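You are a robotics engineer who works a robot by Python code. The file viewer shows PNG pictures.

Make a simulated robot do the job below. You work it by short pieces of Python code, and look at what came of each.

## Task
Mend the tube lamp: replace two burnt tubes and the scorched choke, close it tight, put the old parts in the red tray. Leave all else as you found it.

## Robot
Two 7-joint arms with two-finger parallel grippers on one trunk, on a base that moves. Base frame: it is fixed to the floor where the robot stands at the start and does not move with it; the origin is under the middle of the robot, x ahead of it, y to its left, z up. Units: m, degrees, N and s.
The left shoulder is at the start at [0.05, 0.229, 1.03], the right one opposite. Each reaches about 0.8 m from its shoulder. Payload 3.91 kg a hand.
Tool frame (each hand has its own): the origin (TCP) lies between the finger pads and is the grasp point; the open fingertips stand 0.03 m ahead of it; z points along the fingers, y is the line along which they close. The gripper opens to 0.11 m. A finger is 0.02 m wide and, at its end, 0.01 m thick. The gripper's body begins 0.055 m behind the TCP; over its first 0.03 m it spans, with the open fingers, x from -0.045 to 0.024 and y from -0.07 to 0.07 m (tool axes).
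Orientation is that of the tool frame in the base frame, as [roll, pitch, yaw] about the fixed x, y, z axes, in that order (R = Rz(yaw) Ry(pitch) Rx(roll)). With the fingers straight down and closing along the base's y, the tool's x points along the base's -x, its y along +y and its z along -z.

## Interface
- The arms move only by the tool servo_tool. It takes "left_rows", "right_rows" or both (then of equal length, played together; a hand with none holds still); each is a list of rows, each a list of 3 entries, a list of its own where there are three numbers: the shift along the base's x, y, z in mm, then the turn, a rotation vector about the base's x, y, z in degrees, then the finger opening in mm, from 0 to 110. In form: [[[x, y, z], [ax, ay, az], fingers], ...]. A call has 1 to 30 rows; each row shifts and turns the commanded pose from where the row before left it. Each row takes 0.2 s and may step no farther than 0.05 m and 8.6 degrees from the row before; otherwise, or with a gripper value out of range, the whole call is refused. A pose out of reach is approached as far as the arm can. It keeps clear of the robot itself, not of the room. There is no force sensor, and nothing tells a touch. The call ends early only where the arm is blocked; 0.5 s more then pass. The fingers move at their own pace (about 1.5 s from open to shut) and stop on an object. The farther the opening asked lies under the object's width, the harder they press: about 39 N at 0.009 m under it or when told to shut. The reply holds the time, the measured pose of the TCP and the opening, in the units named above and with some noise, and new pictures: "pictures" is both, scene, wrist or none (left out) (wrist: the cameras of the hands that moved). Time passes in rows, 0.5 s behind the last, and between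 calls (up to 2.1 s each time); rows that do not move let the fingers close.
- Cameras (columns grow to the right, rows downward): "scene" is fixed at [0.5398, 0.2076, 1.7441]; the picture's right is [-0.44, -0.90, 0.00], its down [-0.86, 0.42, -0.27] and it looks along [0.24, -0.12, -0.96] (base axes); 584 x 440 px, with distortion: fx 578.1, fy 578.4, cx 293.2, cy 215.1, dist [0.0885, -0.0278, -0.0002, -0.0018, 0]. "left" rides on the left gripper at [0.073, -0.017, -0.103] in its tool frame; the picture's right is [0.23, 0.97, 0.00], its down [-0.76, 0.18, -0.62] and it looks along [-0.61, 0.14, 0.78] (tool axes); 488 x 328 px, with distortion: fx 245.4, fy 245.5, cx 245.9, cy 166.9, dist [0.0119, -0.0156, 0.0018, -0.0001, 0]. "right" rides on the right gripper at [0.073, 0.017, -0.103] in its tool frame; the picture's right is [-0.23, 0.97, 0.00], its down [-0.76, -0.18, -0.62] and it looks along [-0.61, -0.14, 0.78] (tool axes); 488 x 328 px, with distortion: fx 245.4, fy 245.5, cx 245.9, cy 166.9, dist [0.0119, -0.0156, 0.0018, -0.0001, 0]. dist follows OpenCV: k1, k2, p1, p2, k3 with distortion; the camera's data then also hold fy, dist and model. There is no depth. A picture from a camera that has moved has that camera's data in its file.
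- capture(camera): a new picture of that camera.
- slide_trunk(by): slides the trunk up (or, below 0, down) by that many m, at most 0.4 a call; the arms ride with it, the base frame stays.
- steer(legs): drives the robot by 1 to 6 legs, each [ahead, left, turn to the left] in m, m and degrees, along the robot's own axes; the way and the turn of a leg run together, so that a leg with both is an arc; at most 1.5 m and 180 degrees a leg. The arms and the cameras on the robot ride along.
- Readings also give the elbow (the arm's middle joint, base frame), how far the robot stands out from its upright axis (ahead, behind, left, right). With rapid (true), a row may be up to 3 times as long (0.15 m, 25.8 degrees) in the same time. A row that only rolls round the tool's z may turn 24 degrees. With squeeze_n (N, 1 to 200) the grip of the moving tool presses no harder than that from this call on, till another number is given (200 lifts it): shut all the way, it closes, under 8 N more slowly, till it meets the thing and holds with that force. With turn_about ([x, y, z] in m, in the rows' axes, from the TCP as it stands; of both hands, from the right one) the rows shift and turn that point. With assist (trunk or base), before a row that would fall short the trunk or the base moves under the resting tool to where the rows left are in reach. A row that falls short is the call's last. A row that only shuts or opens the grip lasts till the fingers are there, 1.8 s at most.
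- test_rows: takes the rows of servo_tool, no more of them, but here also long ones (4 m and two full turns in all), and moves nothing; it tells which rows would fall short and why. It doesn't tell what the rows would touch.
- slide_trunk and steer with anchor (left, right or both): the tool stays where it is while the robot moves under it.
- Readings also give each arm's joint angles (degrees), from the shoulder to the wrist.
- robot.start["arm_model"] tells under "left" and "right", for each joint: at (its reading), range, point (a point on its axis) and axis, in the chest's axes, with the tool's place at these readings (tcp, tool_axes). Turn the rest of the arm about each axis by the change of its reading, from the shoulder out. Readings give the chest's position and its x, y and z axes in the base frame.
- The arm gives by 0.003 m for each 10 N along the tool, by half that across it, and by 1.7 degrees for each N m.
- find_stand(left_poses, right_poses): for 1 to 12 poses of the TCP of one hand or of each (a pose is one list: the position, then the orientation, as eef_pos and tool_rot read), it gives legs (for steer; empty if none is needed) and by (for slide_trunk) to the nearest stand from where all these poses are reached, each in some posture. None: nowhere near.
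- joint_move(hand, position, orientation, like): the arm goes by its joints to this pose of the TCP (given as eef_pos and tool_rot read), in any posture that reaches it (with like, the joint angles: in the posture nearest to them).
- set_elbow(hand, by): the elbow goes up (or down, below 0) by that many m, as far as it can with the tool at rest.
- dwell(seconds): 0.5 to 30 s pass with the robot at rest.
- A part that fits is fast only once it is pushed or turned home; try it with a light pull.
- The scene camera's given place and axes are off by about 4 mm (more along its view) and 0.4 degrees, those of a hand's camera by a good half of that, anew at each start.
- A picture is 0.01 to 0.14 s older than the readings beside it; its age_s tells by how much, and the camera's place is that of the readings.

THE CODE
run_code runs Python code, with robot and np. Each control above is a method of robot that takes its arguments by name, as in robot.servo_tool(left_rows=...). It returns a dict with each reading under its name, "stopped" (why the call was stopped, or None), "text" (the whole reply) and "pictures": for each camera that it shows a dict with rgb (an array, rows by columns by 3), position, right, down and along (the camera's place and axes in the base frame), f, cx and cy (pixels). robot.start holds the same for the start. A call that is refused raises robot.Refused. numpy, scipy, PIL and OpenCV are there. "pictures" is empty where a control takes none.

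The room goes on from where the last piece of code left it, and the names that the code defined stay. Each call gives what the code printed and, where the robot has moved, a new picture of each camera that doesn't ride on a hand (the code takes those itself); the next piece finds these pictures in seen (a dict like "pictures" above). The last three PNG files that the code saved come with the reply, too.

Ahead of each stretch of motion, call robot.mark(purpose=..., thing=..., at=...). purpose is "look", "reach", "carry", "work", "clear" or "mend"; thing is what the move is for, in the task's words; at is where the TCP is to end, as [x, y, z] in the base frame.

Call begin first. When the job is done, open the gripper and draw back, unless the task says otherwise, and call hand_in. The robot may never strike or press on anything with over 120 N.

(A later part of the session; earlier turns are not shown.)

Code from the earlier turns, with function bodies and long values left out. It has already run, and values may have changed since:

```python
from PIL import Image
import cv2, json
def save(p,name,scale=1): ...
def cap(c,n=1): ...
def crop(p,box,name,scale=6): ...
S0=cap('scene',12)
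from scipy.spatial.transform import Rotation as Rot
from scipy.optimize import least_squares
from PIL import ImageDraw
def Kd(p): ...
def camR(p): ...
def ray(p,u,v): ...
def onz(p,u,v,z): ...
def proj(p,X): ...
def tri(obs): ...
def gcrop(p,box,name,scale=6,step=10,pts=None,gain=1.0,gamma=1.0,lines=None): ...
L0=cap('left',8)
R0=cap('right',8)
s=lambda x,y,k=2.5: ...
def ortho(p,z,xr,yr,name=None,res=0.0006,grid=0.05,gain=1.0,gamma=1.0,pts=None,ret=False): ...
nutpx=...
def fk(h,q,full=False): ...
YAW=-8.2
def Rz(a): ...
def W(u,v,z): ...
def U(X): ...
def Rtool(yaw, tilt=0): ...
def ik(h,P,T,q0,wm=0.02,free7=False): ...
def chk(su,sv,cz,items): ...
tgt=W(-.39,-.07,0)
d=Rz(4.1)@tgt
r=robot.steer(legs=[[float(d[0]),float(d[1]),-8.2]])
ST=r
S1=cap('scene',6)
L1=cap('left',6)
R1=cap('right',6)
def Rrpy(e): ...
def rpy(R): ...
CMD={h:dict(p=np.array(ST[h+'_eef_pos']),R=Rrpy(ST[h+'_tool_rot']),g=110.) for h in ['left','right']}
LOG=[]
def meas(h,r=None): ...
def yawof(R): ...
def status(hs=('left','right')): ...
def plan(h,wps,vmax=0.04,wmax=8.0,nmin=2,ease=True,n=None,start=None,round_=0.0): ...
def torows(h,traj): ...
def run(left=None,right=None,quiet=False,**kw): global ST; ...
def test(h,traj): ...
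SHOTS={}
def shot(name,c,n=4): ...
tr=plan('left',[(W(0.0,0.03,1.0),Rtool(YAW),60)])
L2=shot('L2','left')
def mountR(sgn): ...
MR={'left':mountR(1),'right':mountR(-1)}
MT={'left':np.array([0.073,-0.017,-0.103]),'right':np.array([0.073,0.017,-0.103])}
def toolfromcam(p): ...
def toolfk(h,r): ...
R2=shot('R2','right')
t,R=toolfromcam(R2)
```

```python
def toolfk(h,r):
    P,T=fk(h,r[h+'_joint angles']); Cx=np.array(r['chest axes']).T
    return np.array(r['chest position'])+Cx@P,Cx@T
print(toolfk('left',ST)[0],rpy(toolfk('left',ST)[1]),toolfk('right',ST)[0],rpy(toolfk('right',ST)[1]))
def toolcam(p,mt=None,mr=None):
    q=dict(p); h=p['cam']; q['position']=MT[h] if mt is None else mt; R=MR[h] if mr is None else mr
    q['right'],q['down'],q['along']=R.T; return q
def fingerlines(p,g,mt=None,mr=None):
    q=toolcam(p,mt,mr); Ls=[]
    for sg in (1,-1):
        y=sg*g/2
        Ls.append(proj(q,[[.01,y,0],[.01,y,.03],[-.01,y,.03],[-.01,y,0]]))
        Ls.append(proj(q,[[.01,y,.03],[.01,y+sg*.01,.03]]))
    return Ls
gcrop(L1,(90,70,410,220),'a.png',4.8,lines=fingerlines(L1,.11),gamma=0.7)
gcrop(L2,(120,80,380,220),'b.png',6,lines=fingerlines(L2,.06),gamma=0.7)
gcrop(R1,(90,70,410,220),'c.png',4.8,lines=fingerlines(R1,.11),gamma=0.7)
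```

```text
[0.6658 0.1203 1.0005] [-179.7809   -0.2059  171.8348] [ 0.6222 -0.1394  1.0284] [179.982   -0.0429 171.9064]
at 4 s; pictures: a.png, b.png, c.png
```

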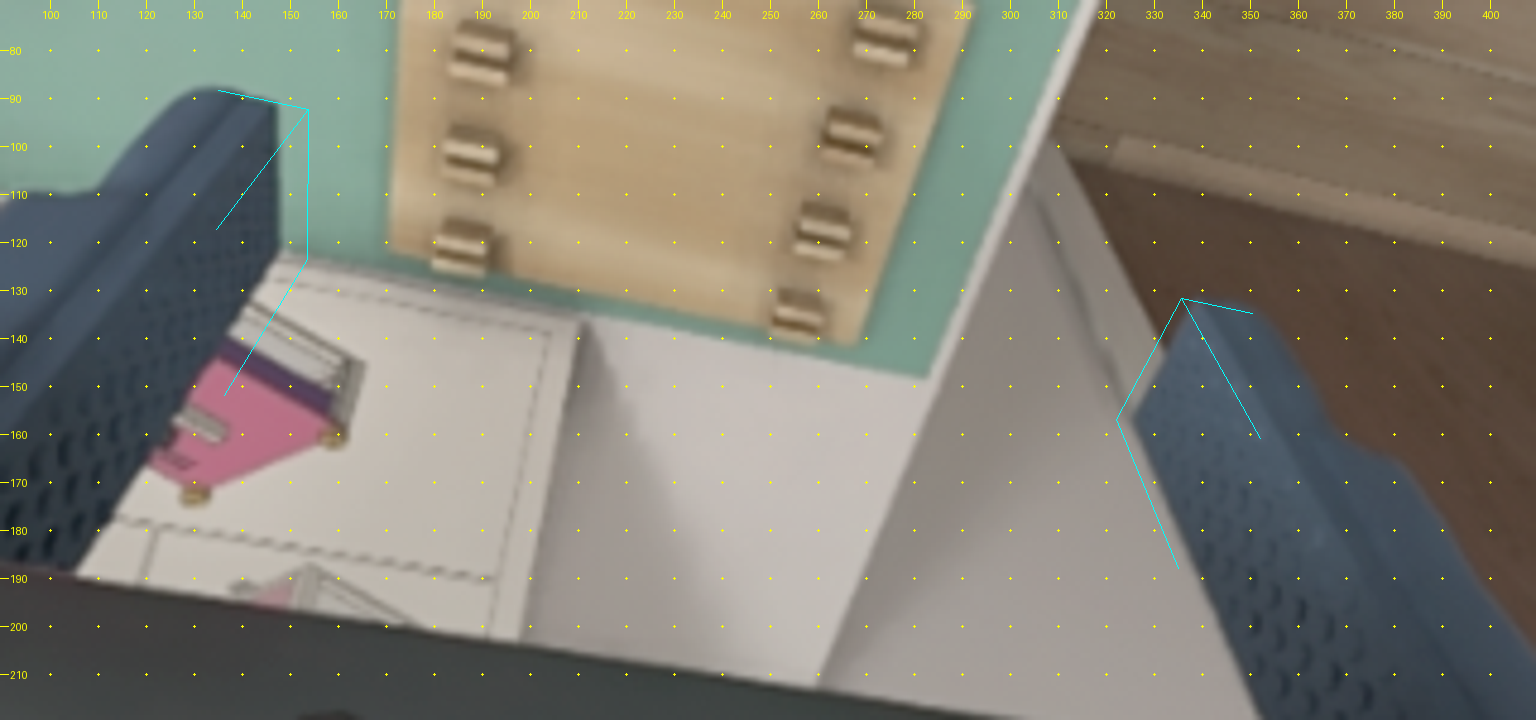

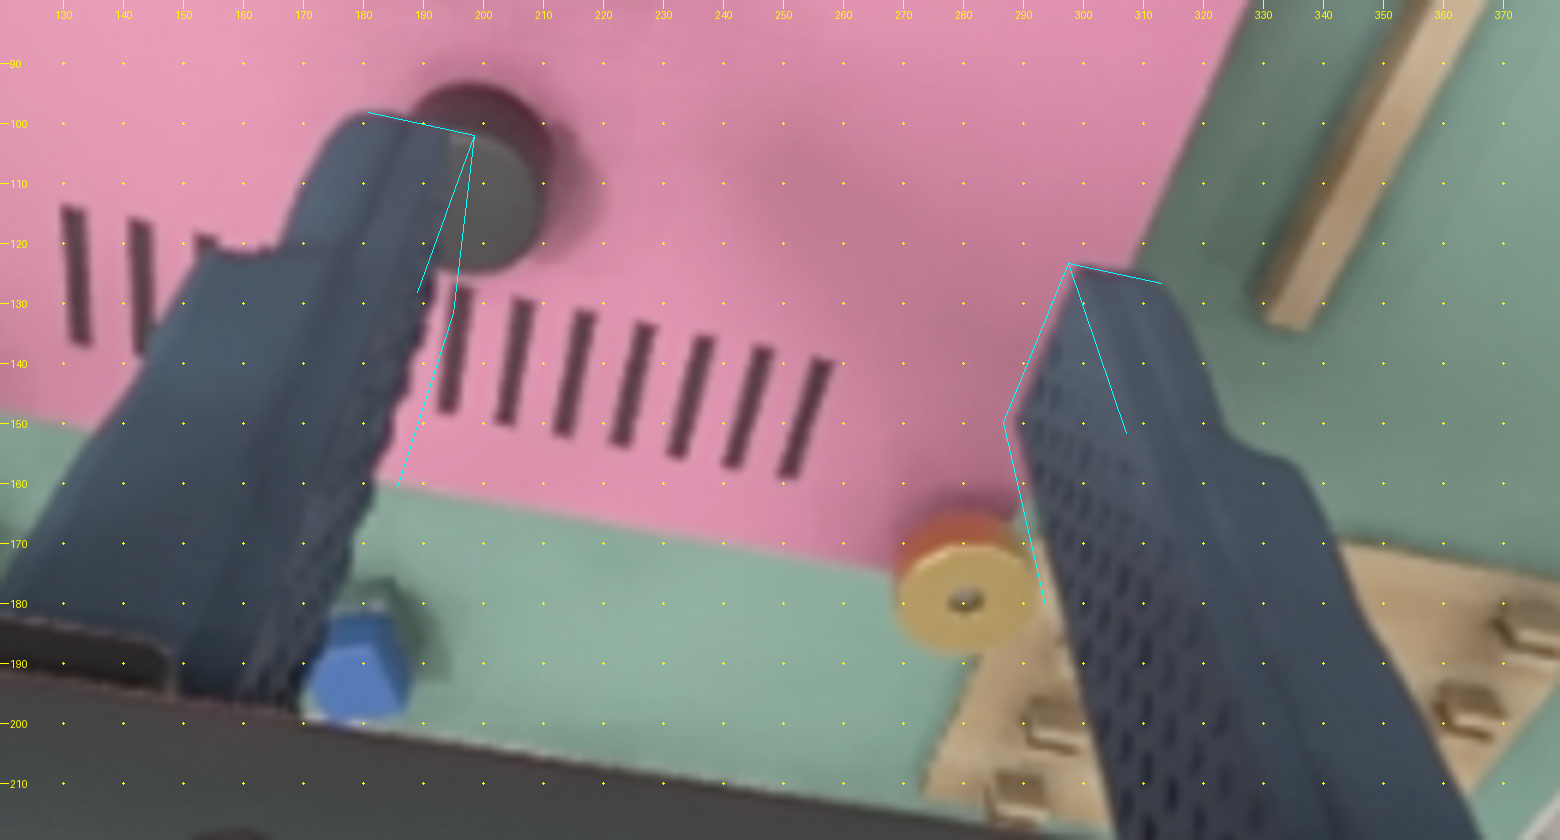

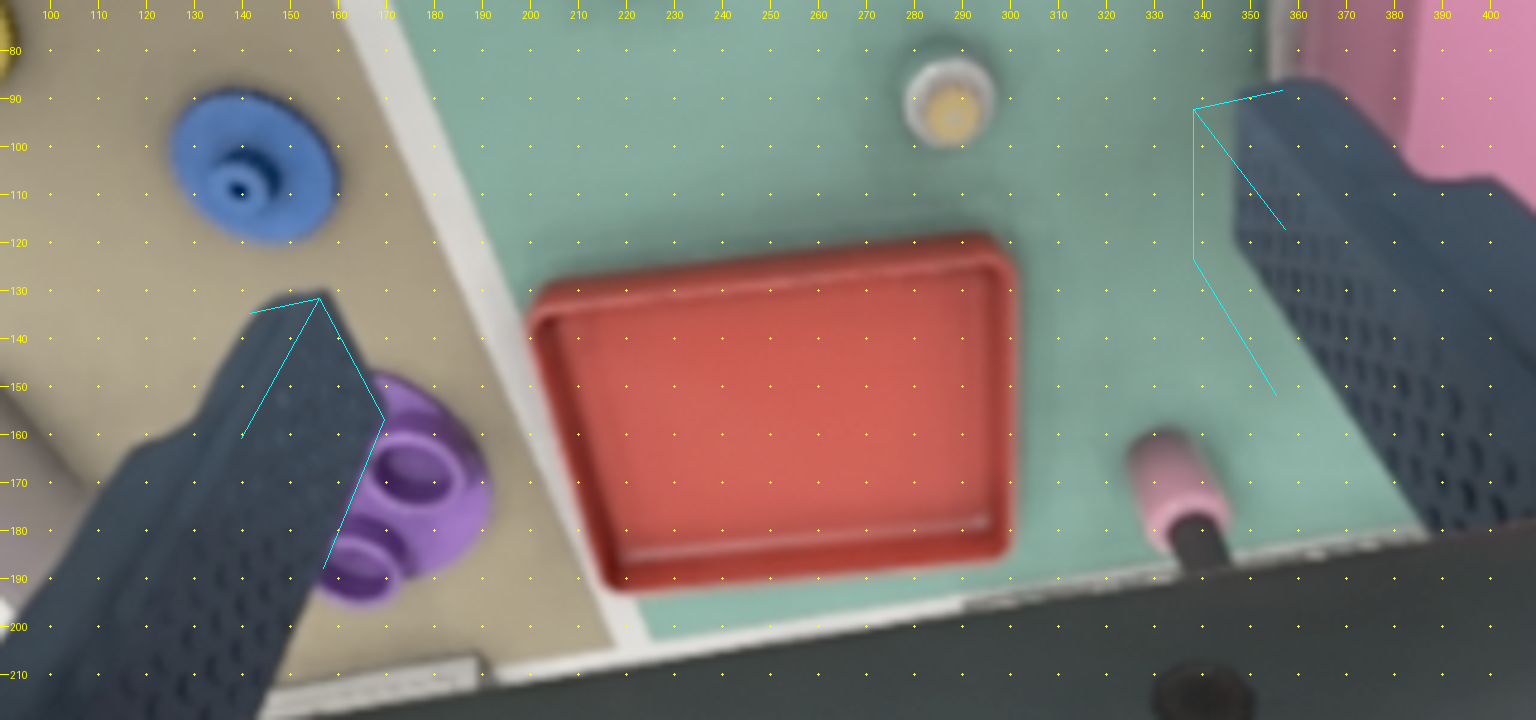

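```python
open('/workdir/ba.py','w').write('''
import numpy as np, cv2
from scipy.spatial.transform import Rotation as Rot
from scipy.optimize import least_squares
from scipy.ndimage import map_coordinates
def rv(v): return cv2.Rodrigues(np.radians(np.array(v,float)))[0]
def rz(a):
    a=np.radians(a);c,s=np.cos(a),np.sin(a);return np.array([[c,-s,0],[s,c,0],[0,0,1.]])
def pj(p,pos,R,X):
    Xc=(X-pos)@R; z=np.maximum(Xc[:,2],1e-3)
    x=Xc[:,0]/z;y=Xc[:,1]/z;r2=np.minimum(x*x+y*y,3);k1,k2,p1,p2,k3=p['dist'];f=1+k1*r2+k2*r2*r2
    return np.stack([p['f']*(x*f+2*p1*x*y+p2*(r2+2*x*x))+p['cx'],p['fy']*(y*f+p1*(r2+2*y*y)+2*p2*x*y)+p['cy']],1)
def edge_search(img,uv,n,rad,minstr=6,pol=None):
    ds=np.arange(-rad-1.5,rad+1.51,0.25); t=np.stack([-n[:,1],n[:,0]],1)
    prof=0
    for k in (-0.8,0,0.8):
        q=uv[:,None,:]+ds[None,:,None]*n[:,None,:]+k*t[:,None,:]
        prof=prof+cv2.remap(img,q[...,0].astype(np.float32),q[...,1].astype(np.float32),cv2.INTER_CUBIC,borderMode=cv2.BORDER_REPLICATE)/3
    d=(prof[:,4:]-prof[:,:-4]); dd=ds[2:-2]
    g=np.linalg.norm(d,axis=2) if pol is None else np.maximum(d@(np.array(pol)/np.linalg.norm(pol)),0)
    off=np.full(len(uv),np.nan);st=np.zeros(len(uv))
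    for i in range(len(uv)):
        gi=g[i]; pk=np.where((gi[1:-1]>=gi[:-2])&(gi[1:-1]>gi[2:])&(np.abs(dd[1:-1])<=rad))[0]+1
        if len(pk)==0: continue
        k=pk[np.argmax(gi[pk]*np.exp(-0.5*(dd[pk]/rad)**2))]
        if gi[k]<minstr: continue
        a=k
        while a>0 and gi[a-1]>0.5*gi[k] and gi[a-1]<=gi[a]: a-=1
        b=k
        while b<len(gi)-1 and gi[b+1]>0.5*gi[k] and gi[b+1]<=gi[b]: b+=1
        w=gi[a:b+1]-0.5*gi[k]; off[i]=(w*dd[a:b+1]).sum()/w.sum(); st[i]=gi[k]
    return off,st
''')
import sys; sys.path.insert(0,'/workdir'); import ba; from ba import rv,rz,pj,edge_search
PAR={};PRI={}
def par(n,v,s):
    v=np.atleast_1d(np.array(v,float)); PAR[n]=v.copy(); PRI[n]=(v.copy(),np.broadcast_to(np.array(s,float),v.shape).copy())
par('scene',np.zeros(6),[.004,.004,.006,.3,.3,.3])
for h in ['left','right']: par('m'+h,np.zeros(6),[.002,.002,.003,.2,.2,.2])
par('fing',[0.03,0.0,0.01,0.0],[0.0005,0.002,0.0005,0.0005])  # tip z, extra half gap, half width, x centre
def addshot(p):
    if p['cam']=='scene': return
    t,R=toolfromcam(p); ts=[t,p['tp']];Rs=[R,p['tR']]
    p['t0']=np.mean(ts,0); p['R0']=Rot.from_matrix(Rs).mean().as_matrix()
    par('s'+p['name'],np.zeros(6),[.0006]*3+[.08]*3)
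def toolpose(p,V=PAR):
    d=V['s'+p['name']]; return p['t0']+d[:3],rv(d[3:])@p['R0']
def mount(h,V=PAR):
    m=V['m'+h]; return MT[h]+m[:3],rv(m[3:])@MR[h]
def campose(p,V=PAR):
    if p['cam']=='scene':
        if 'Rn' not in p: p['Rn']=camR(p)
        d=V['scene']; return p['position']+d[:3],rv(d[3:])@p['Rn']
    t,R=toolpose(p,V); mt,mr=mount(p['cam'],V); return t+R@mt,R@mr
def C(p):
    if isinstance(p,str): p=SHOTS[p]
    q=dict(p); q['position'],R=campose(p); q['right'],q['down'],q['along']=R.T; return q
for nm in ['L0','L1','L2','R0','R1']: addshot(SHOTS[nm])
par('lamp',[0.6624,0.091,-8.2],[.02,.02,2])
def LW(V,X): 
    l=V['lamp']; return np.asarray(X,float)@rz(l[2]).T+[l[0],l[1],0]
def seg(a,b,t): return np.array(a,float)+np.asarray(t)[:,None]*(np.array(b,float)-np.array(a,float))
def rectpts(cu,cv,a,b,z,k,t,yaw=0):
    cs=np.array([[-a,-b,0],[-a,b,0],[a,b,0],[a,-b,0],[-a,-b,0]])@rz(yaw).T+[cu,cv,z]   # k: 0 front,1 left,2 back,3 right
    return seg(cs[k],cs[k+1],t)
def circ(cu,cv,r,z,t):
    t=np.asarray(t)*2*np.pi; return np.stack([cu+r*np.cos(t),cv+r*np.sin(t),np.full(len(t),z)],1)
PRIM={}
def prim(name,fn,t,deps,frame='lamp',pol=None): PRIM[name]=dict(fn=fn,t=np.array(t),deps=deps,frame=frame,pol=pol)
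lin=np.linspace
par('lid',[0,0,.103,.103,.885],[.001,.001,.01,.01,.02])
for k in range(4): prim('lid%d'%k,lambda V,t,k=k:rectpts(*V['lid'],k,t),lin(.13,.87,14),['lid'])
par('nut',[.096,.096,.013,.895],[.005,.005,.002,.02])
NS={'FL':(-1,1),'FR':(-1,-1),'BL':(1,1),'BR':(1,-1)}
for n,(a,b) in NS.items(): prim('nut'+n,lambda V,t,a=a,b=b:circ(a*V['nut'][0],b*V['nut'][1],V['nut'][2],V['nut'][3],t),lin(0,1,20,endpoint=False),['nut'])
par('vent',[.0675,0,.0125,.002,.010],[.01,.002,.003,.001,.001])
for i in range(13):
    for k in range(4):
        prim('vent%d_%d'%(i,k),lambda V,t,i=i,k=k:rectpts(V['vent'][0],V['vent'][1]+(i-6)*V['vent'][4],V['vent'][2],V['vent'][3],V['lid'][4],k,t),[.5] if k%2==0 else [.3,.7],['vent','lid'])
par('mat',[.07,0,.2,.34,.782],[.01,.01,.005,.005,.02])
for k in range(4): prim('mat%d'%k,lambda V,t,k=k:rectpts(*V['mat'],k,t),lin(.02,.98,30),['mat'])
par('rack',[.2015,.229,.061,.081,.785],.01)
for k in range(4): prim('rack%d'%k,lambda V,t,k=k:rectpts(*V['rack'],k,t),lin(.08,.92,8),['rack'])
par('rail',[-.004,.238,.08,.005,.795,.06],.01)
for j in (0,1):
    for k in range(4): prim('rail%d_%d'%(j,k),lambda V,t,k=k,j=j:rectpts(V['rail'][0],V['rail'][1]+(2*j-1)*V['rail'][5],*V['rail'][2:5],k,t),lin(.08,.92,8) if k%2 else [.5],['rail'])
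par('tb',[.01,.016,.805],[.003,.003,.02])
par('t1',[-.0097,-.1764,0],[.01,.01,3]);par('t2',[-.0099,-.2659,0],[.01,.01,3])
for n in ('t1','t2'):
    for k in range(4): prim(n+'_%d'%k,lambda V,t,k=k,n=n:rectpts(V[n][0],V[n][1],*V['tb'],k,t,V[n][2]),lin(.2,.8,4),['tb',n])
par('knob',[.035,0,.012,.903],[.01,.003,.003,.02])
prim('knob',lambda V,t:circ(*V['knob'],t),lin(0,1,20,endpoint=False),['knob'])
# manual point observations to get started
PO=[]
def po(shot,fn,u,v,s=0.5,frame='lamp'): PO.append(dict(shot=shot,fn=fn,uv=np.array([u,v]),s=s,frame=frame))
cor=lambda n,k:(lambda V,p:rectpts(*V[n],k,[0]))
tcor=lambda n,k:(lambda V,p:rectpts(V[n][0],V[n][1],*V['tb'],k,[0],V[n][2]))
nutc=lambda n:(lambda V,p:np.array([[NS[n][0]*V['nut'][0],NS[n][1]*V['nut'][1],V['nut'][3]]]))
ftip=lambda sy,sx:(lambda V,p:np.array([[V['fing'][3]+sx*V['fing'][2],sy*(p['grip']/2+V['fing'][1]),V['fing'][0]]]))
ventc=lambda i:(lambda V,p:np.array([[V['vent'][0],V['vent'][1]+(i-6)*V['vent'][4],V['lid'][4]]]))
for k,a,b in zip(range(4),[(215.7,226.6),(121.8,255.6),(105.8,189.5),(197.2,163.0)],[(174.7,40.2),(292.6,69.9),(268.3,141.0),(170.6,121.8)]):
    po('S0',cor('rack',k),*a);po('L1',cor('rack',k),*b)
po('L2',cor('rack',1),389.5,178.5,1)
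po('L1',cor('mat',2),283,148);po('S0',cor('mat',2),87.7,190,1);po('S0',cor('mat',0),545.8,289.8);po('R0',cor('mat',0),223.6,123.9);po('R1',cor('mat',3),225.2,202.8);po('S0',cor('mat',3),454,81.7,1)
po('S0',cor('mat',1),142.7,425,1);po('L0',cor('mat',1),320.3,114.3,1)
for n,obs in {'t1':{'S0':[(439.2,250.2),(422.3,256.2),(417.8,245.3),(434.7,239.6)],'R1':[(281,22),(309,15.5),(310.4,35.3),(283.7,41.9)],'R0':[(318,182.3),(336.3,181),None,(318,192.2)]},
              't2':{'S0':[(490.3,234.2),(473.2,239.8),(468.2,229.3),(485.5,223.5)],'R1':[(204.3,43),(229.6,36.3),(233.5,54.3),(209.7,60.2)],'R0':[(265.5,185.3),(283,184.2),(283,193),(265.6,194)]}}.items():
    for sh,l in obs.items():
        for k,uv in enumerate(l):
            if uv: po(sh,tcor(n,k),*uv)
for n,uv in nutpx.items(): po('S0',nutc(n),*uv,0.3)
po('L2',nutc('BR'),90,145.3,.4);po('L2',nutc('BL'),280.4,179.3,.4);po('L1',nutc('BL'),90.5,0,1)
po('L2',ventc(0),132.3,125.5);po('L2',ventc(12),253.8,149.2);po('R1',ventc(0),425,102.7);po('S0',ventc(0),220+645/5-.5,120+454/5-.5);po('S0',ventc(12),220+273/5-.5,120+570/5-.5)
po('S0',lambda V,p:np.array([[V['knob'][0],V['knob'][1],V['knob'][3]]]),319.5,241.7);po('L2',lambda V,p:np.array([[V['knob'][0],V['knob'][1],V['knob'][3]]]),196.5,113.3,1)
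for sh,l in {'L1':[(-1,1,147.3,91),(-1,-1,147.8,122),(1,1,338.5,132.6),(1,-1,325.8,157.3)],'L2':[(-1,1,194.3,100.8),(1,1,299.5,123.6),(1,-1,288.5,150)],'R1':[(1,1,347.3,88.8),(1,-1,346.6,120),(-1,1,157.8,129.8),(-1,-1,169.8,155)]}.items():
    for sy,sx,u,v in l: po(sh,ftip(sy,sx),u,v,.5,'tool')
EO=[]
def topx(p,V,X,frame,cp=None):
    if frame=='tool': return pj(p,*mount(p['cam'],V),X)
    return pj(p,*(cp or campose(p,V)),LW(V,X) if frame=='lamp' else X)
def solve(free,po_=None,eo_=None,verbose=True):
    po_=PO if po_ is None else po_; eo_=EO if eo_ is None else eo_
    idx=np.cumsum([0]+[len(PAR[n]) for n in free]); sg=np.concatenate([PRI[n][1] for n in free]); mu=np.concatenate([PRI[n][0] for n in free])
    def unpack(x):
        V=dict(PAR); y=mu+x*sg
        for i,n in enumerate(free): V[n]=y[idx[i]:idx[i+1]]
        return V
    def res(x,split=False):
        V=unpack(x); cps={}; out=[]
        for o in po_+eo_:
            p=SHOTS[o['shot']]
            if o['shot'] not in cps: cps[o['shot']]=campose(p,V)
            if 'n' in o: out.append(((topx(p,V,o['fn'](V,o['t']),o['frame'],cps[o['shot']])-o['uv'])*o['n']).sum(1)/o['s'])
            else: out.append((topx(p,V,o['fn'](V,p),o['frame'],cps[o['shot']])[0]-o['uv'])/o['s'])
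        if split: return out
        r=np.concatenate(out); r=np.sign(r)*np.sqrt(4*np.log1p(r*r/4))
        return np.r_[r,x]
    x0=(np.concatenate([PAR[n] for n in free])-mu)/sg
    r=least_squares(res,x0,max_nfev=15,xtol=1e-5,ftol=1e-5)
    V=unpack(r.x); cov=np.sqrt(np.diag(np.linalg.inv(r.jac.T@r.jac)))*sg
    for i,n in enumerate(free):
        PAR[n]=V[n].copy()
        if verbose: print(n,PAR[n],'+-',cov[idx[i]:idx[i+1]])
    out=res(r.x,True)
    if verbose: print('rms',np.sqrt(np.mean(np.concatenate(out)**2)))
    return out
FREE=['scene','mleft','mright','fing','lamp','nut','mat','rack','tb','t1','t2','vent','lid','knob']+['s'+n for n in ['L0','L1','L2','R0','R1']]
out=solve(FREE)
print([(o['shot'],np.round(r*o['s'],1).tolist()) for o,r in zip(PO,out) if np.abs(r).max()>1.5])
```

```text
scene [-0.0038 -0.0039 -0.0011 -0.0673  0.1798 -0.0808] +- [0.0026 0.0023 0.0021 0.1429 0.1634 0.101 ]
mleft [-0.0017  0.0006  0.0035 -0.1556 -0.0491 -0.0514] +- [0.0007 0.0005 0.0011 0.142  0.1678 0.1104]
mright [-0.0017 -0.0025  0.0008  0.2581  0.1117  0.0426] +- [0.0007 0.0005 0.001  0.1536 0.1558 0.1023]
fing [0.03   0.0013 0.0097 0.0002] +- [0.0005 0.0004 0.0001 0.0005]
lamp [ 0.6544  0.0872 -8.2496] +- [0.0009 0.0006 0.0974]
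nut [0.0947 0.0948 0.013  0.9035] +- [0.0004 0.0003 0.002  0.0015]
mat [ 0.0675 -0.0003  0.1961  0.3342  0.7991] +- [0.001  0.0006 0.0007 0.0009 0.0023]
rack [0.1949 0.2244 0.0596 0.0798 0.8023] +- [0.0011 0.0008 0.0004 0.0005 0.0025]
tb [0.0097 0.0148 0.8252] +- [0.0002 0.0002 0.0017]
t1 [-0.0108 -0.1736  0.4336] +- [0.0005 0.0006 0.6933]
t2 [-0.0105 -0.2615  0.1813] +- [0.0006 0.0008 0.6753]
vent [0.0728 0.0001 0.0125 0.002  0.01  ] +- [0.0006 0.0004 0.003  0.001  0.0001]
lid [-0.      0.      0.103   0.103   0.8899] +- [0.001  0.001  0.01   0.01   0.0014]
knob [0.0358 0.0005 0.012  0.9088] +- [0.0014 0.0007 0.003  0.004 ]
sL0 [ 0.0001  0.0001  0.      0.0061 -0.0062 -0.0017] +- [0.0006 0.0006 0.0006 0.0784 0.0787 0.0795]
sL1 [-0.      0.0001 -0.0003  0.0138  0.0133 -0.0187] +- [0.0005 0.0005 0.0006 0.0764 0.0767 0.0749]
sL2 [ 0.0004  0.0003  0.0003  0.0197 -0.0212  0.0151] +- [0.0005 0.0005 0.0005 0.0756 0.0782 0.0743]
sR0 [ 0.     -0.0004 -0.     -0.03    0.0065 -0.0238] +- [0.0006 0.0005 0.0006 0.0767 0.0764 0.0758]
sR1 [-0.0004  0.0001 -0.0001 -0.0091  0.0188  0.0245] +- [0.0005 0.0005 0.0005 0.0757 0.0757 0.0752]
rms 0.5077604213115542
[('R0', [-0.9, -1.4])]
at 4 s; pictures: none, as the robot has not moved
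```

```python
def gripmask(p,pad=5):
    m=np.zeros(p['rgb'].shape[:2],np.uint8)
    if p['cam']=='scene': return m
    mt,mr=mount(p['cam']); g=p['grip']
    for sy in (1,-1):
        for (z0,z1,x0,x1,t0,t1) in [(0.03,0.005,.0105,.0115,.011,.013),(0.008,-0.06,.0125,.016,.020,.034)]:
            X=[[sx*x,sy*(g/2+t),z] for z,x,tt in ((z0,x0,t0),(z1,x1,t1)) for sx in (1,-1) for t in (0,tt)]
            cv2.fillConvexPoly(m,cv2.convexHull(np.round(pj(p,mt,mr,np.array(X))).astype(np.int32)),1)
    poly=[(0,180),(20,166),(60,168),(62,182),(440,232),(488,300),(488,328),(0,328)] if p['cam']=='left' else [(488,175),(470,164),(430,168),(60,226),(0,300),(0,328),(488,328)]
    cv2.fillPoly(m,[np.array(poly,np.int32)],1)
    return cv2.dilate(m,np.ones((2*pad+1,2*pad+1),np.uint8))
def occluded(pos,Xl,boxes):
    # pos, Xl in lamp frame; boxes list of (lo,hi)
    o=np.zeros(len(Xl),bool); d=pos-Xl; d=np.where(np.abs(d)<1e-9,1e-9,d)
    for lo,hi in boxes:
        t1=(np.array(lo)-Xl)/d;t2=(np.array(hi)-Xl)/d
        tn=np.minimum(t1,t2).max(1);tf=np.maximum(t1,t2).min(1)
        o|=(tf>np.maximum(tn,0.004))&(tn<1)
    return o
def toL(X,V=PAR):
    l=V['lamp']; return (np.asarray(X,float)-[l[0],l[1],0])@rz(l[2])
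def edges(sh,names,rad=2.0,boxes=(),s=0.3,mask=True,minstr=8,pad=4,extra=None):
    p=SHOTS[sh]; img=p['rgb'].astype(np.float32); H,Wd=img.shape[:2]; m=gripmask(p,pad) if mask else np.zeros((H,Wd),np.uint8); out=[]
    if extra is not None:
        for poly in extra: cv2.fillPoly(m,[np.array(poly,np.int32)],1)
    for n in names:
        pr=PRIM[n]; t=pr['t']; X=pr['fn'](PAR,t); uv=topx(p,PAR,X,pr['frame']); uv2=topx(p,PAR,pr['fn'](PAR,t+1e-3),pr['frame'])
        tg=uv2-uv; tg/=np.linalg.norm(tg,axis=1)[:,None]+1e-12; nn=np.stack([tg[:,1],-tg[:,0]],1)
        ok=(uv[:,0]>3)&(uv[:,0]<Wd-4)&(uv[:,1]>3)&(uv[:,1]<H-4)
        if pr['frame']!='tool':
            cp=campose(p); Xw=LW(PAR,X) if pr['frame']=='lamp' else X; Xc=(Xw-cp[0])@cp[1]; ok&=(Xc[:,2]>0.02)&(np.linalg.norm(Xc[:,:2],axis=1)<1.35*Xc[:,2])
            if len(boxes): ok&=~occluded(toL(cp[0]),toL(Xw),boxes)
        ok[ok]&=m[np.round(uv[ok,1]).astype(int),np.round(uv[ok,0]).astype(int)]==0
        if not ok.any(): continue
        off,st=edge_search(img,uv[ok],nn[ok],rad,minstr,pr['pol']); g=~np.isnan(off)
        if g.any(): out.append(dict(shot=sh,name=n,fn=pr['fn'],t=t[ok][g],uv=(uv[ok]+nn[ok]*off[:,None])[g],n=nn[ok][g],s=s,frame=pr['frame']))
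    return out
def show(sh,names,box,name,scale=4,eo=None,gamma=0.8,step=10):
    p=SHOTS[sh]; Ls=[]
    for n in names:
        pr=PRIM[n]; t=lin(0,1,33); X=pr['fn'](PAR,t)
        if pr['frame']!='tool':
            cp=campose(p); Xc=((LW(PAR,X) if pr['frame']=='lamp' else X)-cp[0])@cp[1]; X=X[(Xc[:,2]>0.02)&(np.linalg.norm(Xc[:,:2],axis=1)<1.4*Xc[:,2])]
        if len(X)>1: Ls.append(topx(p,PAR,X,pr['frame']))
    pts=[o['uv'] for o in (eo or []) if o['shot']==sh]
    gcrop(p,box,name,scale,step,lines=Ls,gamma=gamma)
    if pts:
        im=Image.open(name);d=ImageDraw.Draw(im)
        for u,v in np.concatenate(pts):
            x,y=(u-box[0]+.5)*scale,(v-box[1]+.5)*scale; d.ellipse([x-1.5,y-1.5,x+1.5,y+1.5],fill=(255,0,0))
        im.save(name)
PAR['rail'][:]=[-.004,.234,.0785,.005,.811,.059];PRI['rail'][0][:]=PAR['rail']
PAR['lid'][2:4]=.1025
def lampboxes():
    zl=PAR['lid'][4]; b=[([-.104,-.104,.8],[.104,.104,zl-.003])]
    for a,c in NS.values(): b.append(([a*.095-.014,c*.095-.014,zl],[a*.095+.014,c*.095+.014,PAR['nut'][3]-.001]))
    b.append(([.021,-.014,zl],[.05,.014,PAR['knob'][3]-.002])); return b
ALL=list(PRIM)
for it in range(2):
    EO=[]
    for sh in ['S0','L0','L1','L2','R0','R1']: EO+=edges(sh,ALL,rad=2.0 if it==0 else 1.3,boxes=lampboxes())
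    out=solve(FREE+['rail'],verbose=it==1)
show('S0',ALL,(80,140,550,440),'a.png',3.3,EO,step=0)
show('L2',ALL,(0,0,488,230),'b.png',3.2,EO,step=0)
show('R1',ALL,(150,0,488,220),'c.png',4,EO,step=0)
```

```text
scene [-0.0032 -0.005   0.0012  0.0366  0.1593 -0.1947] +- [0.0012 0.001  0.0013 0.0574 0.0697 0.0649]
mleft [-0.0012  0.0005  0.0039 -0.212  -0.306  -0.0475] +- [0.0007 0.0003 0.001  0.0699 0.0707 0.0731]
mright [-0.0016 -0.0022  0.0006  0.3419  0.0978  0.093 ] +- [0.0007 0.0003 0.001  0.0897 0.11   0.0766]
fing [0.03   0.0014 0.0097 0.0002] +- [0.0005 0.0003 0.0001 0.0005]
lamp [ 0.6552  0.0873 -8.3392] +- [0.0007 0.0003 0.0639]
nut [0.0948 0.0949 0.0127 0.9041] +- [0.0002 0.0002 0.     0.0011]
mat [0.0686 0.0001 0.1975 0.3353 0.799 ] +- [0.0003 0.0002 0.0003 0.0005 0.0012]
rack [0.1949 0.2248 0.0598 0.0798 0.8037] +- [0.0004 0.0004 0.0001 0.0002 0.0013]
tb [0.0094 0.015  0.826 ] +- [0.0001 0.0001 0.0012]
t1 [-0.0109 -0.1739  0.471 ] +- [0.0002 0.0003 0.5131]
t2 [-0.0108 -0.2617  0.3568] +- [0.0002 0.0004 0.4972]
vent [0.0731 0.0001 0.0129 0.0018 0.01  ] +- [0.0002 0.0001 0.0001 0.     0.    ]
lid [-0.0011  0.      0.1041  0.1029  0.8903] +- [0.0001 0.0001 0.0002 0.0002 0.0011]
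knob [0.0369 0.0001 0.012  0.9065] +- [0.0003 0.0001 0.0001 0.0014]
sL0 [-0.0005 -0.0004 -0.0007  0.0684 -0.1223 -0.0435] +- [0.0004 0.0004 0.0004 0.0673 0.0659 0.0536]
sL1 [ 0.0001  0.0002 -0.0001  0.0576  0.0194  0.0086] +- [0.0004 0.0005 0.0004 0.0655 0.0645 0.0541]
sL2 [ 0.0008  0.0002  0.0006 -0.0655  0.0517  0.02  ] +- [0.0003 0.0003 0.0004 0.0617 0.0641 0.0528]
sR0 [-0.0002 -0.0003  0.0001 -0.0308  0.004   0.0201] +- [0.0005 0.0005 0.0005 0.0717 0.0739 0.064 ]
sR1 [-0.0002  0.0003 -0.     -0.0173  0.0206 -0.0278] +- [0.0004 0.0004 0.0004 0.0684 0.0726 0.0632]
rail [-0.005  0.235  0.08   0.005  0.811  0.06 ] +- [0.0002 0.0004 0.0002 0.     0.0012 0.0001]
rms 0.7666319641114736
at 4 s; pictures: a.png, b.png, c.png
```

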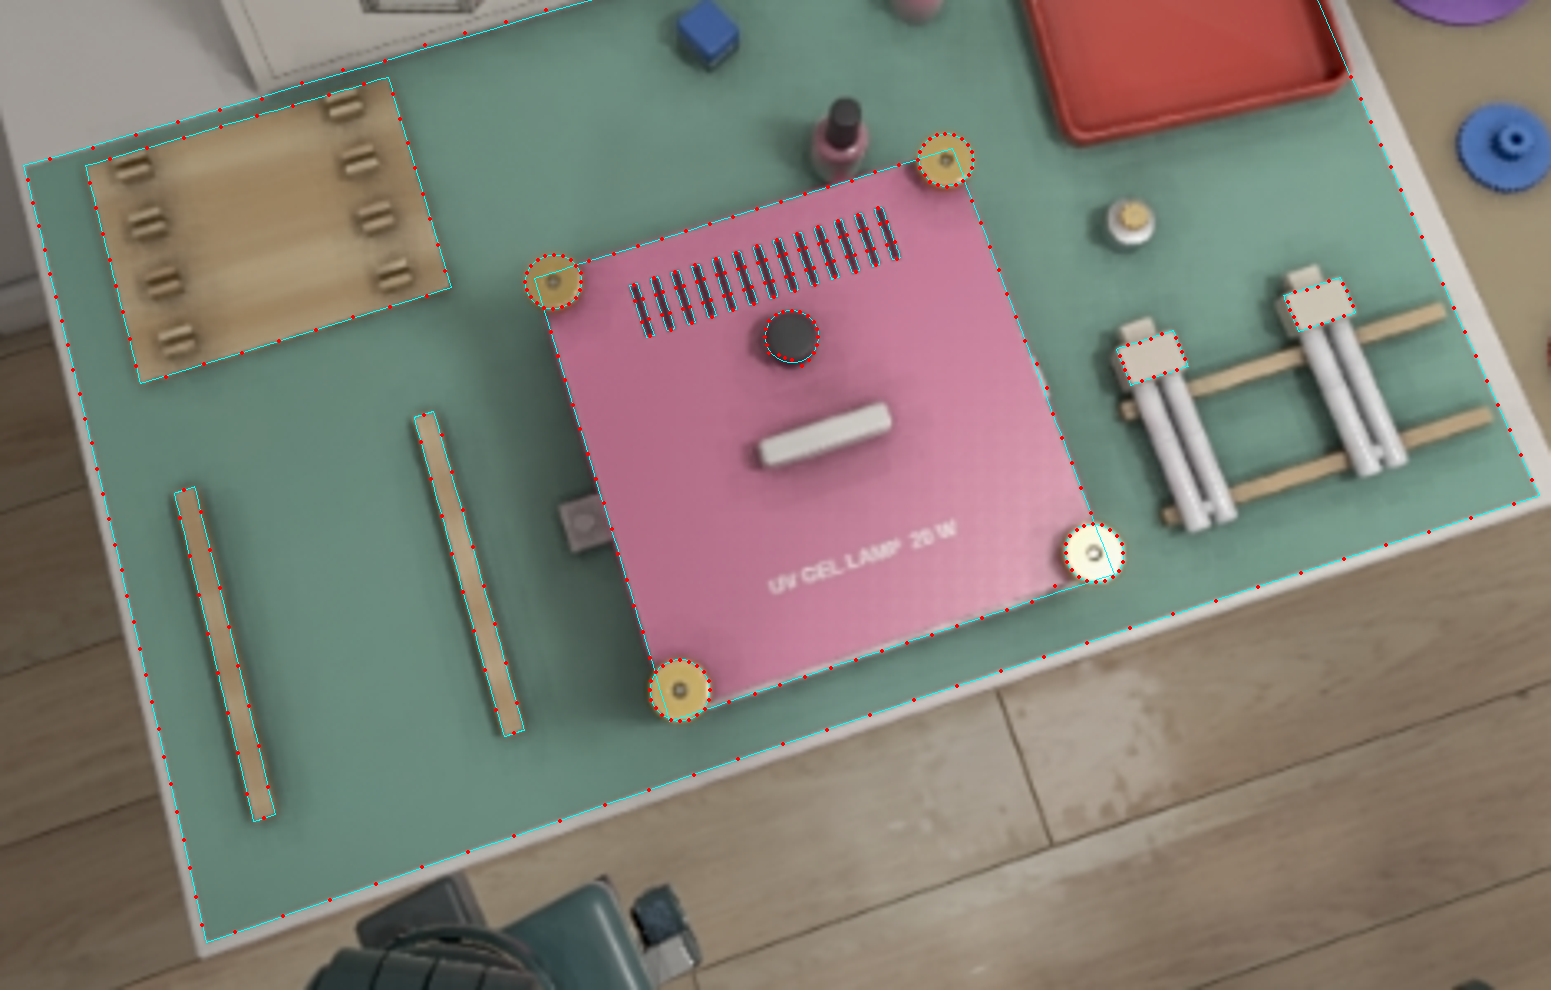

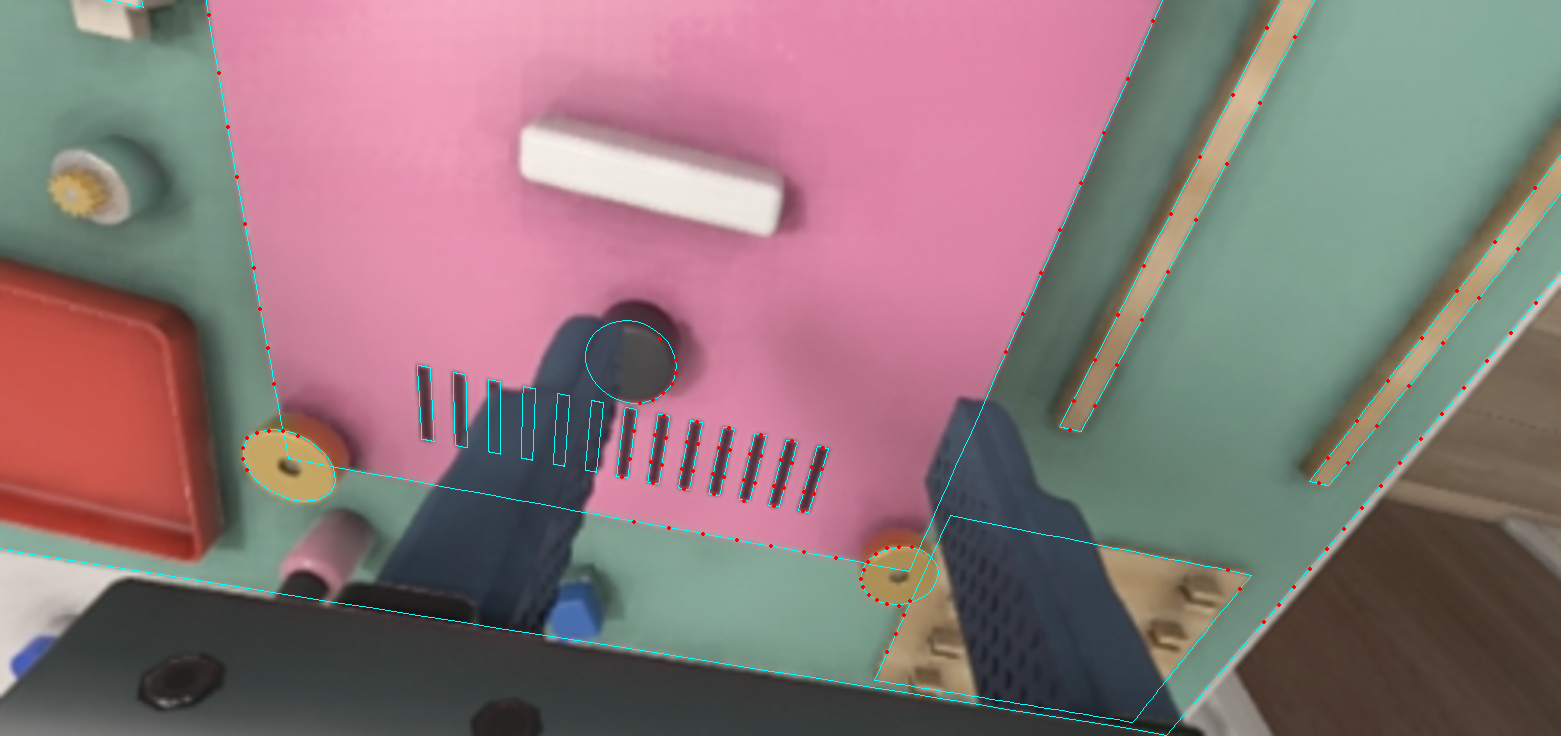

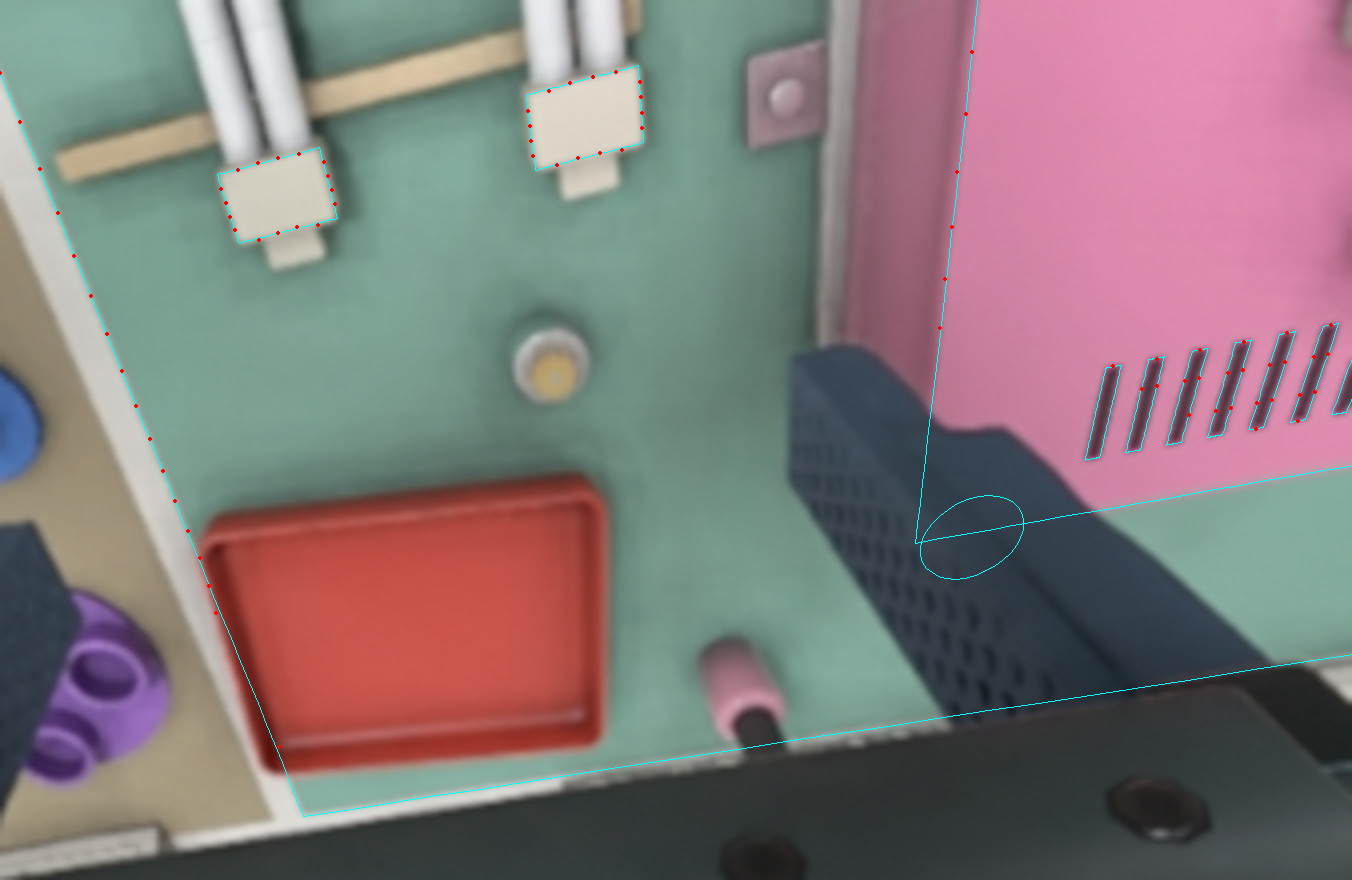

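```python
C0=PAR['lamp'][:2].copy(); YAW=float(PAR['lamp'][2])
def hshot(name,h,n=4):
    p=shot(name,h,n); addshot(p); return p
tr=plan('left',[(W(0.037,0,0.96),Rtool(YAW),46),(W(0.037,0,0.924),None,44)],vmax=0.022,round_=0.6)
run(left=tr)
L3=hshot('L3','left')
e=edges('L3',ALL,rad=3,boxes=lampboxes()); solve(['sL3'],[],e); e=edges('L3',ALL,rad=1.5,boxes=lampboxes()); solve(['sL3'],[],e)
print(U(toolpose(L3)[0]),rpy(toolpose(L3)[1]))
show('L3',ALL,(0,0,488,240),'a.png',3.2,e,step=0)
```

```text
left t=6.0 pos [0.692  0.0828 0.9232] uvz [0.0371 0.0009 0.9232] yaw -8.2 d(mm,uvz) [ 0.1  0.9 -0.8] drot [-0.2   0.03  0.14] grip 44.4 q [109.4, 26.5, -98.0, 102.5, -72.8, 87.1, -105.8]
sL3 [-0.0002 -0.0003  0.0007 -0.114   0.1363 -0.1381] +- [0.0001 0.0001 0.0001 0.028  0.0443 0.0336]
rms 2.916883847537418
sL3 [-0.0002 -0.0003  0.0007 -0.0965  0.1359 -0.1302] +- [0.0001 0.     0.0001 0.0252 0.0421 0.0305]
rms 0.8455113809504803
[0.0365 0.0002 0.924 ] [-179.7305   -0.1104  171.6489]
at 6 s; pictures: scene, a.png
```

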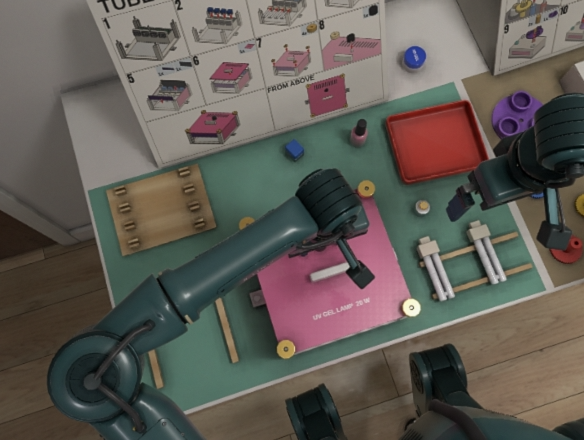

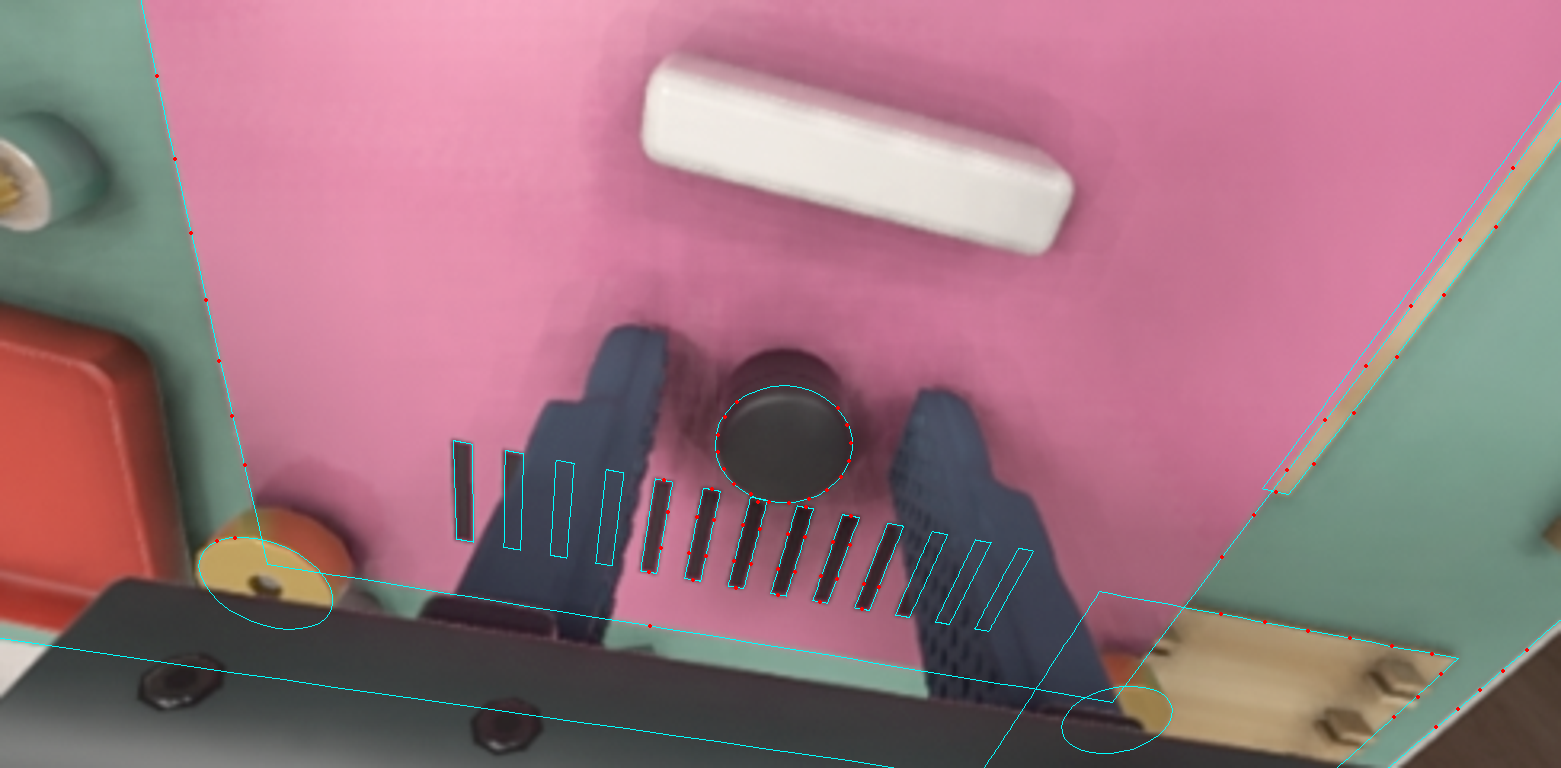

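```python
def grip(h,g,**kw):
    c=CMD[h]; return run(**{h:[(c['p'].copy(),c['R'].copy(),g)]},**kw)
def steps(h,ds,g=None,start=None):
    c=start or CMD[h]; p=c['p'].copy(); out=[]
    for d in ds:
        p=p+np.array(d,float)/1000; out.append((p.copy(),c['R'].copy(),c['g'] if g is None else g))
    return out
def last(tr): return dict(p=tr[-1][0].copy(),R=tr[-1][1].copy(),g=tr[-1][2])
KNOB_AT=dict(CMD['left'])
robot.mark(purpose='work',thing='knob on the lamp lid',at=W(0.037,0,0.964).tolist())
grip('left',10)
L4=hshot('L4','left')
run(left=steps('left',[[0,0,z] for z in (2,4,6,8,10,10)]))
L5=hshot('L5','left')
gcrop(L4,(150,60,340,220),'a.png',5,gamma=0.7);gcrop(L5,(150,20,340,220),'b.png',5,gamma=0.7)
```

```text
left t=6.8 pos [0.6921 0.0829 0.9233] uvz [0.0372 0.001  0.9233] yaw -8.2 d(mm,uvz) [ 0.2  1.  -0.7] drot [-0.2   0.03  0.14] grip 23.1 q [109.4, 26.5, -98.0, 102.5, -72.8, 87.1, -105.8]
left t=8.4 pos [0.6907 0.0825 0.9644] uvz [0.0359 0.0004 0.9644] yaw -8.2 d(mm,uvz) [-1.1  0.4  0.4] drot [-0.2   0.03  0.14] grip 23.1 q [112.5, 26.1, -94.9, 99.8, -69.1, 91.5, -107.0]
at 8 s; pictures: scene, a.png, b.png
```

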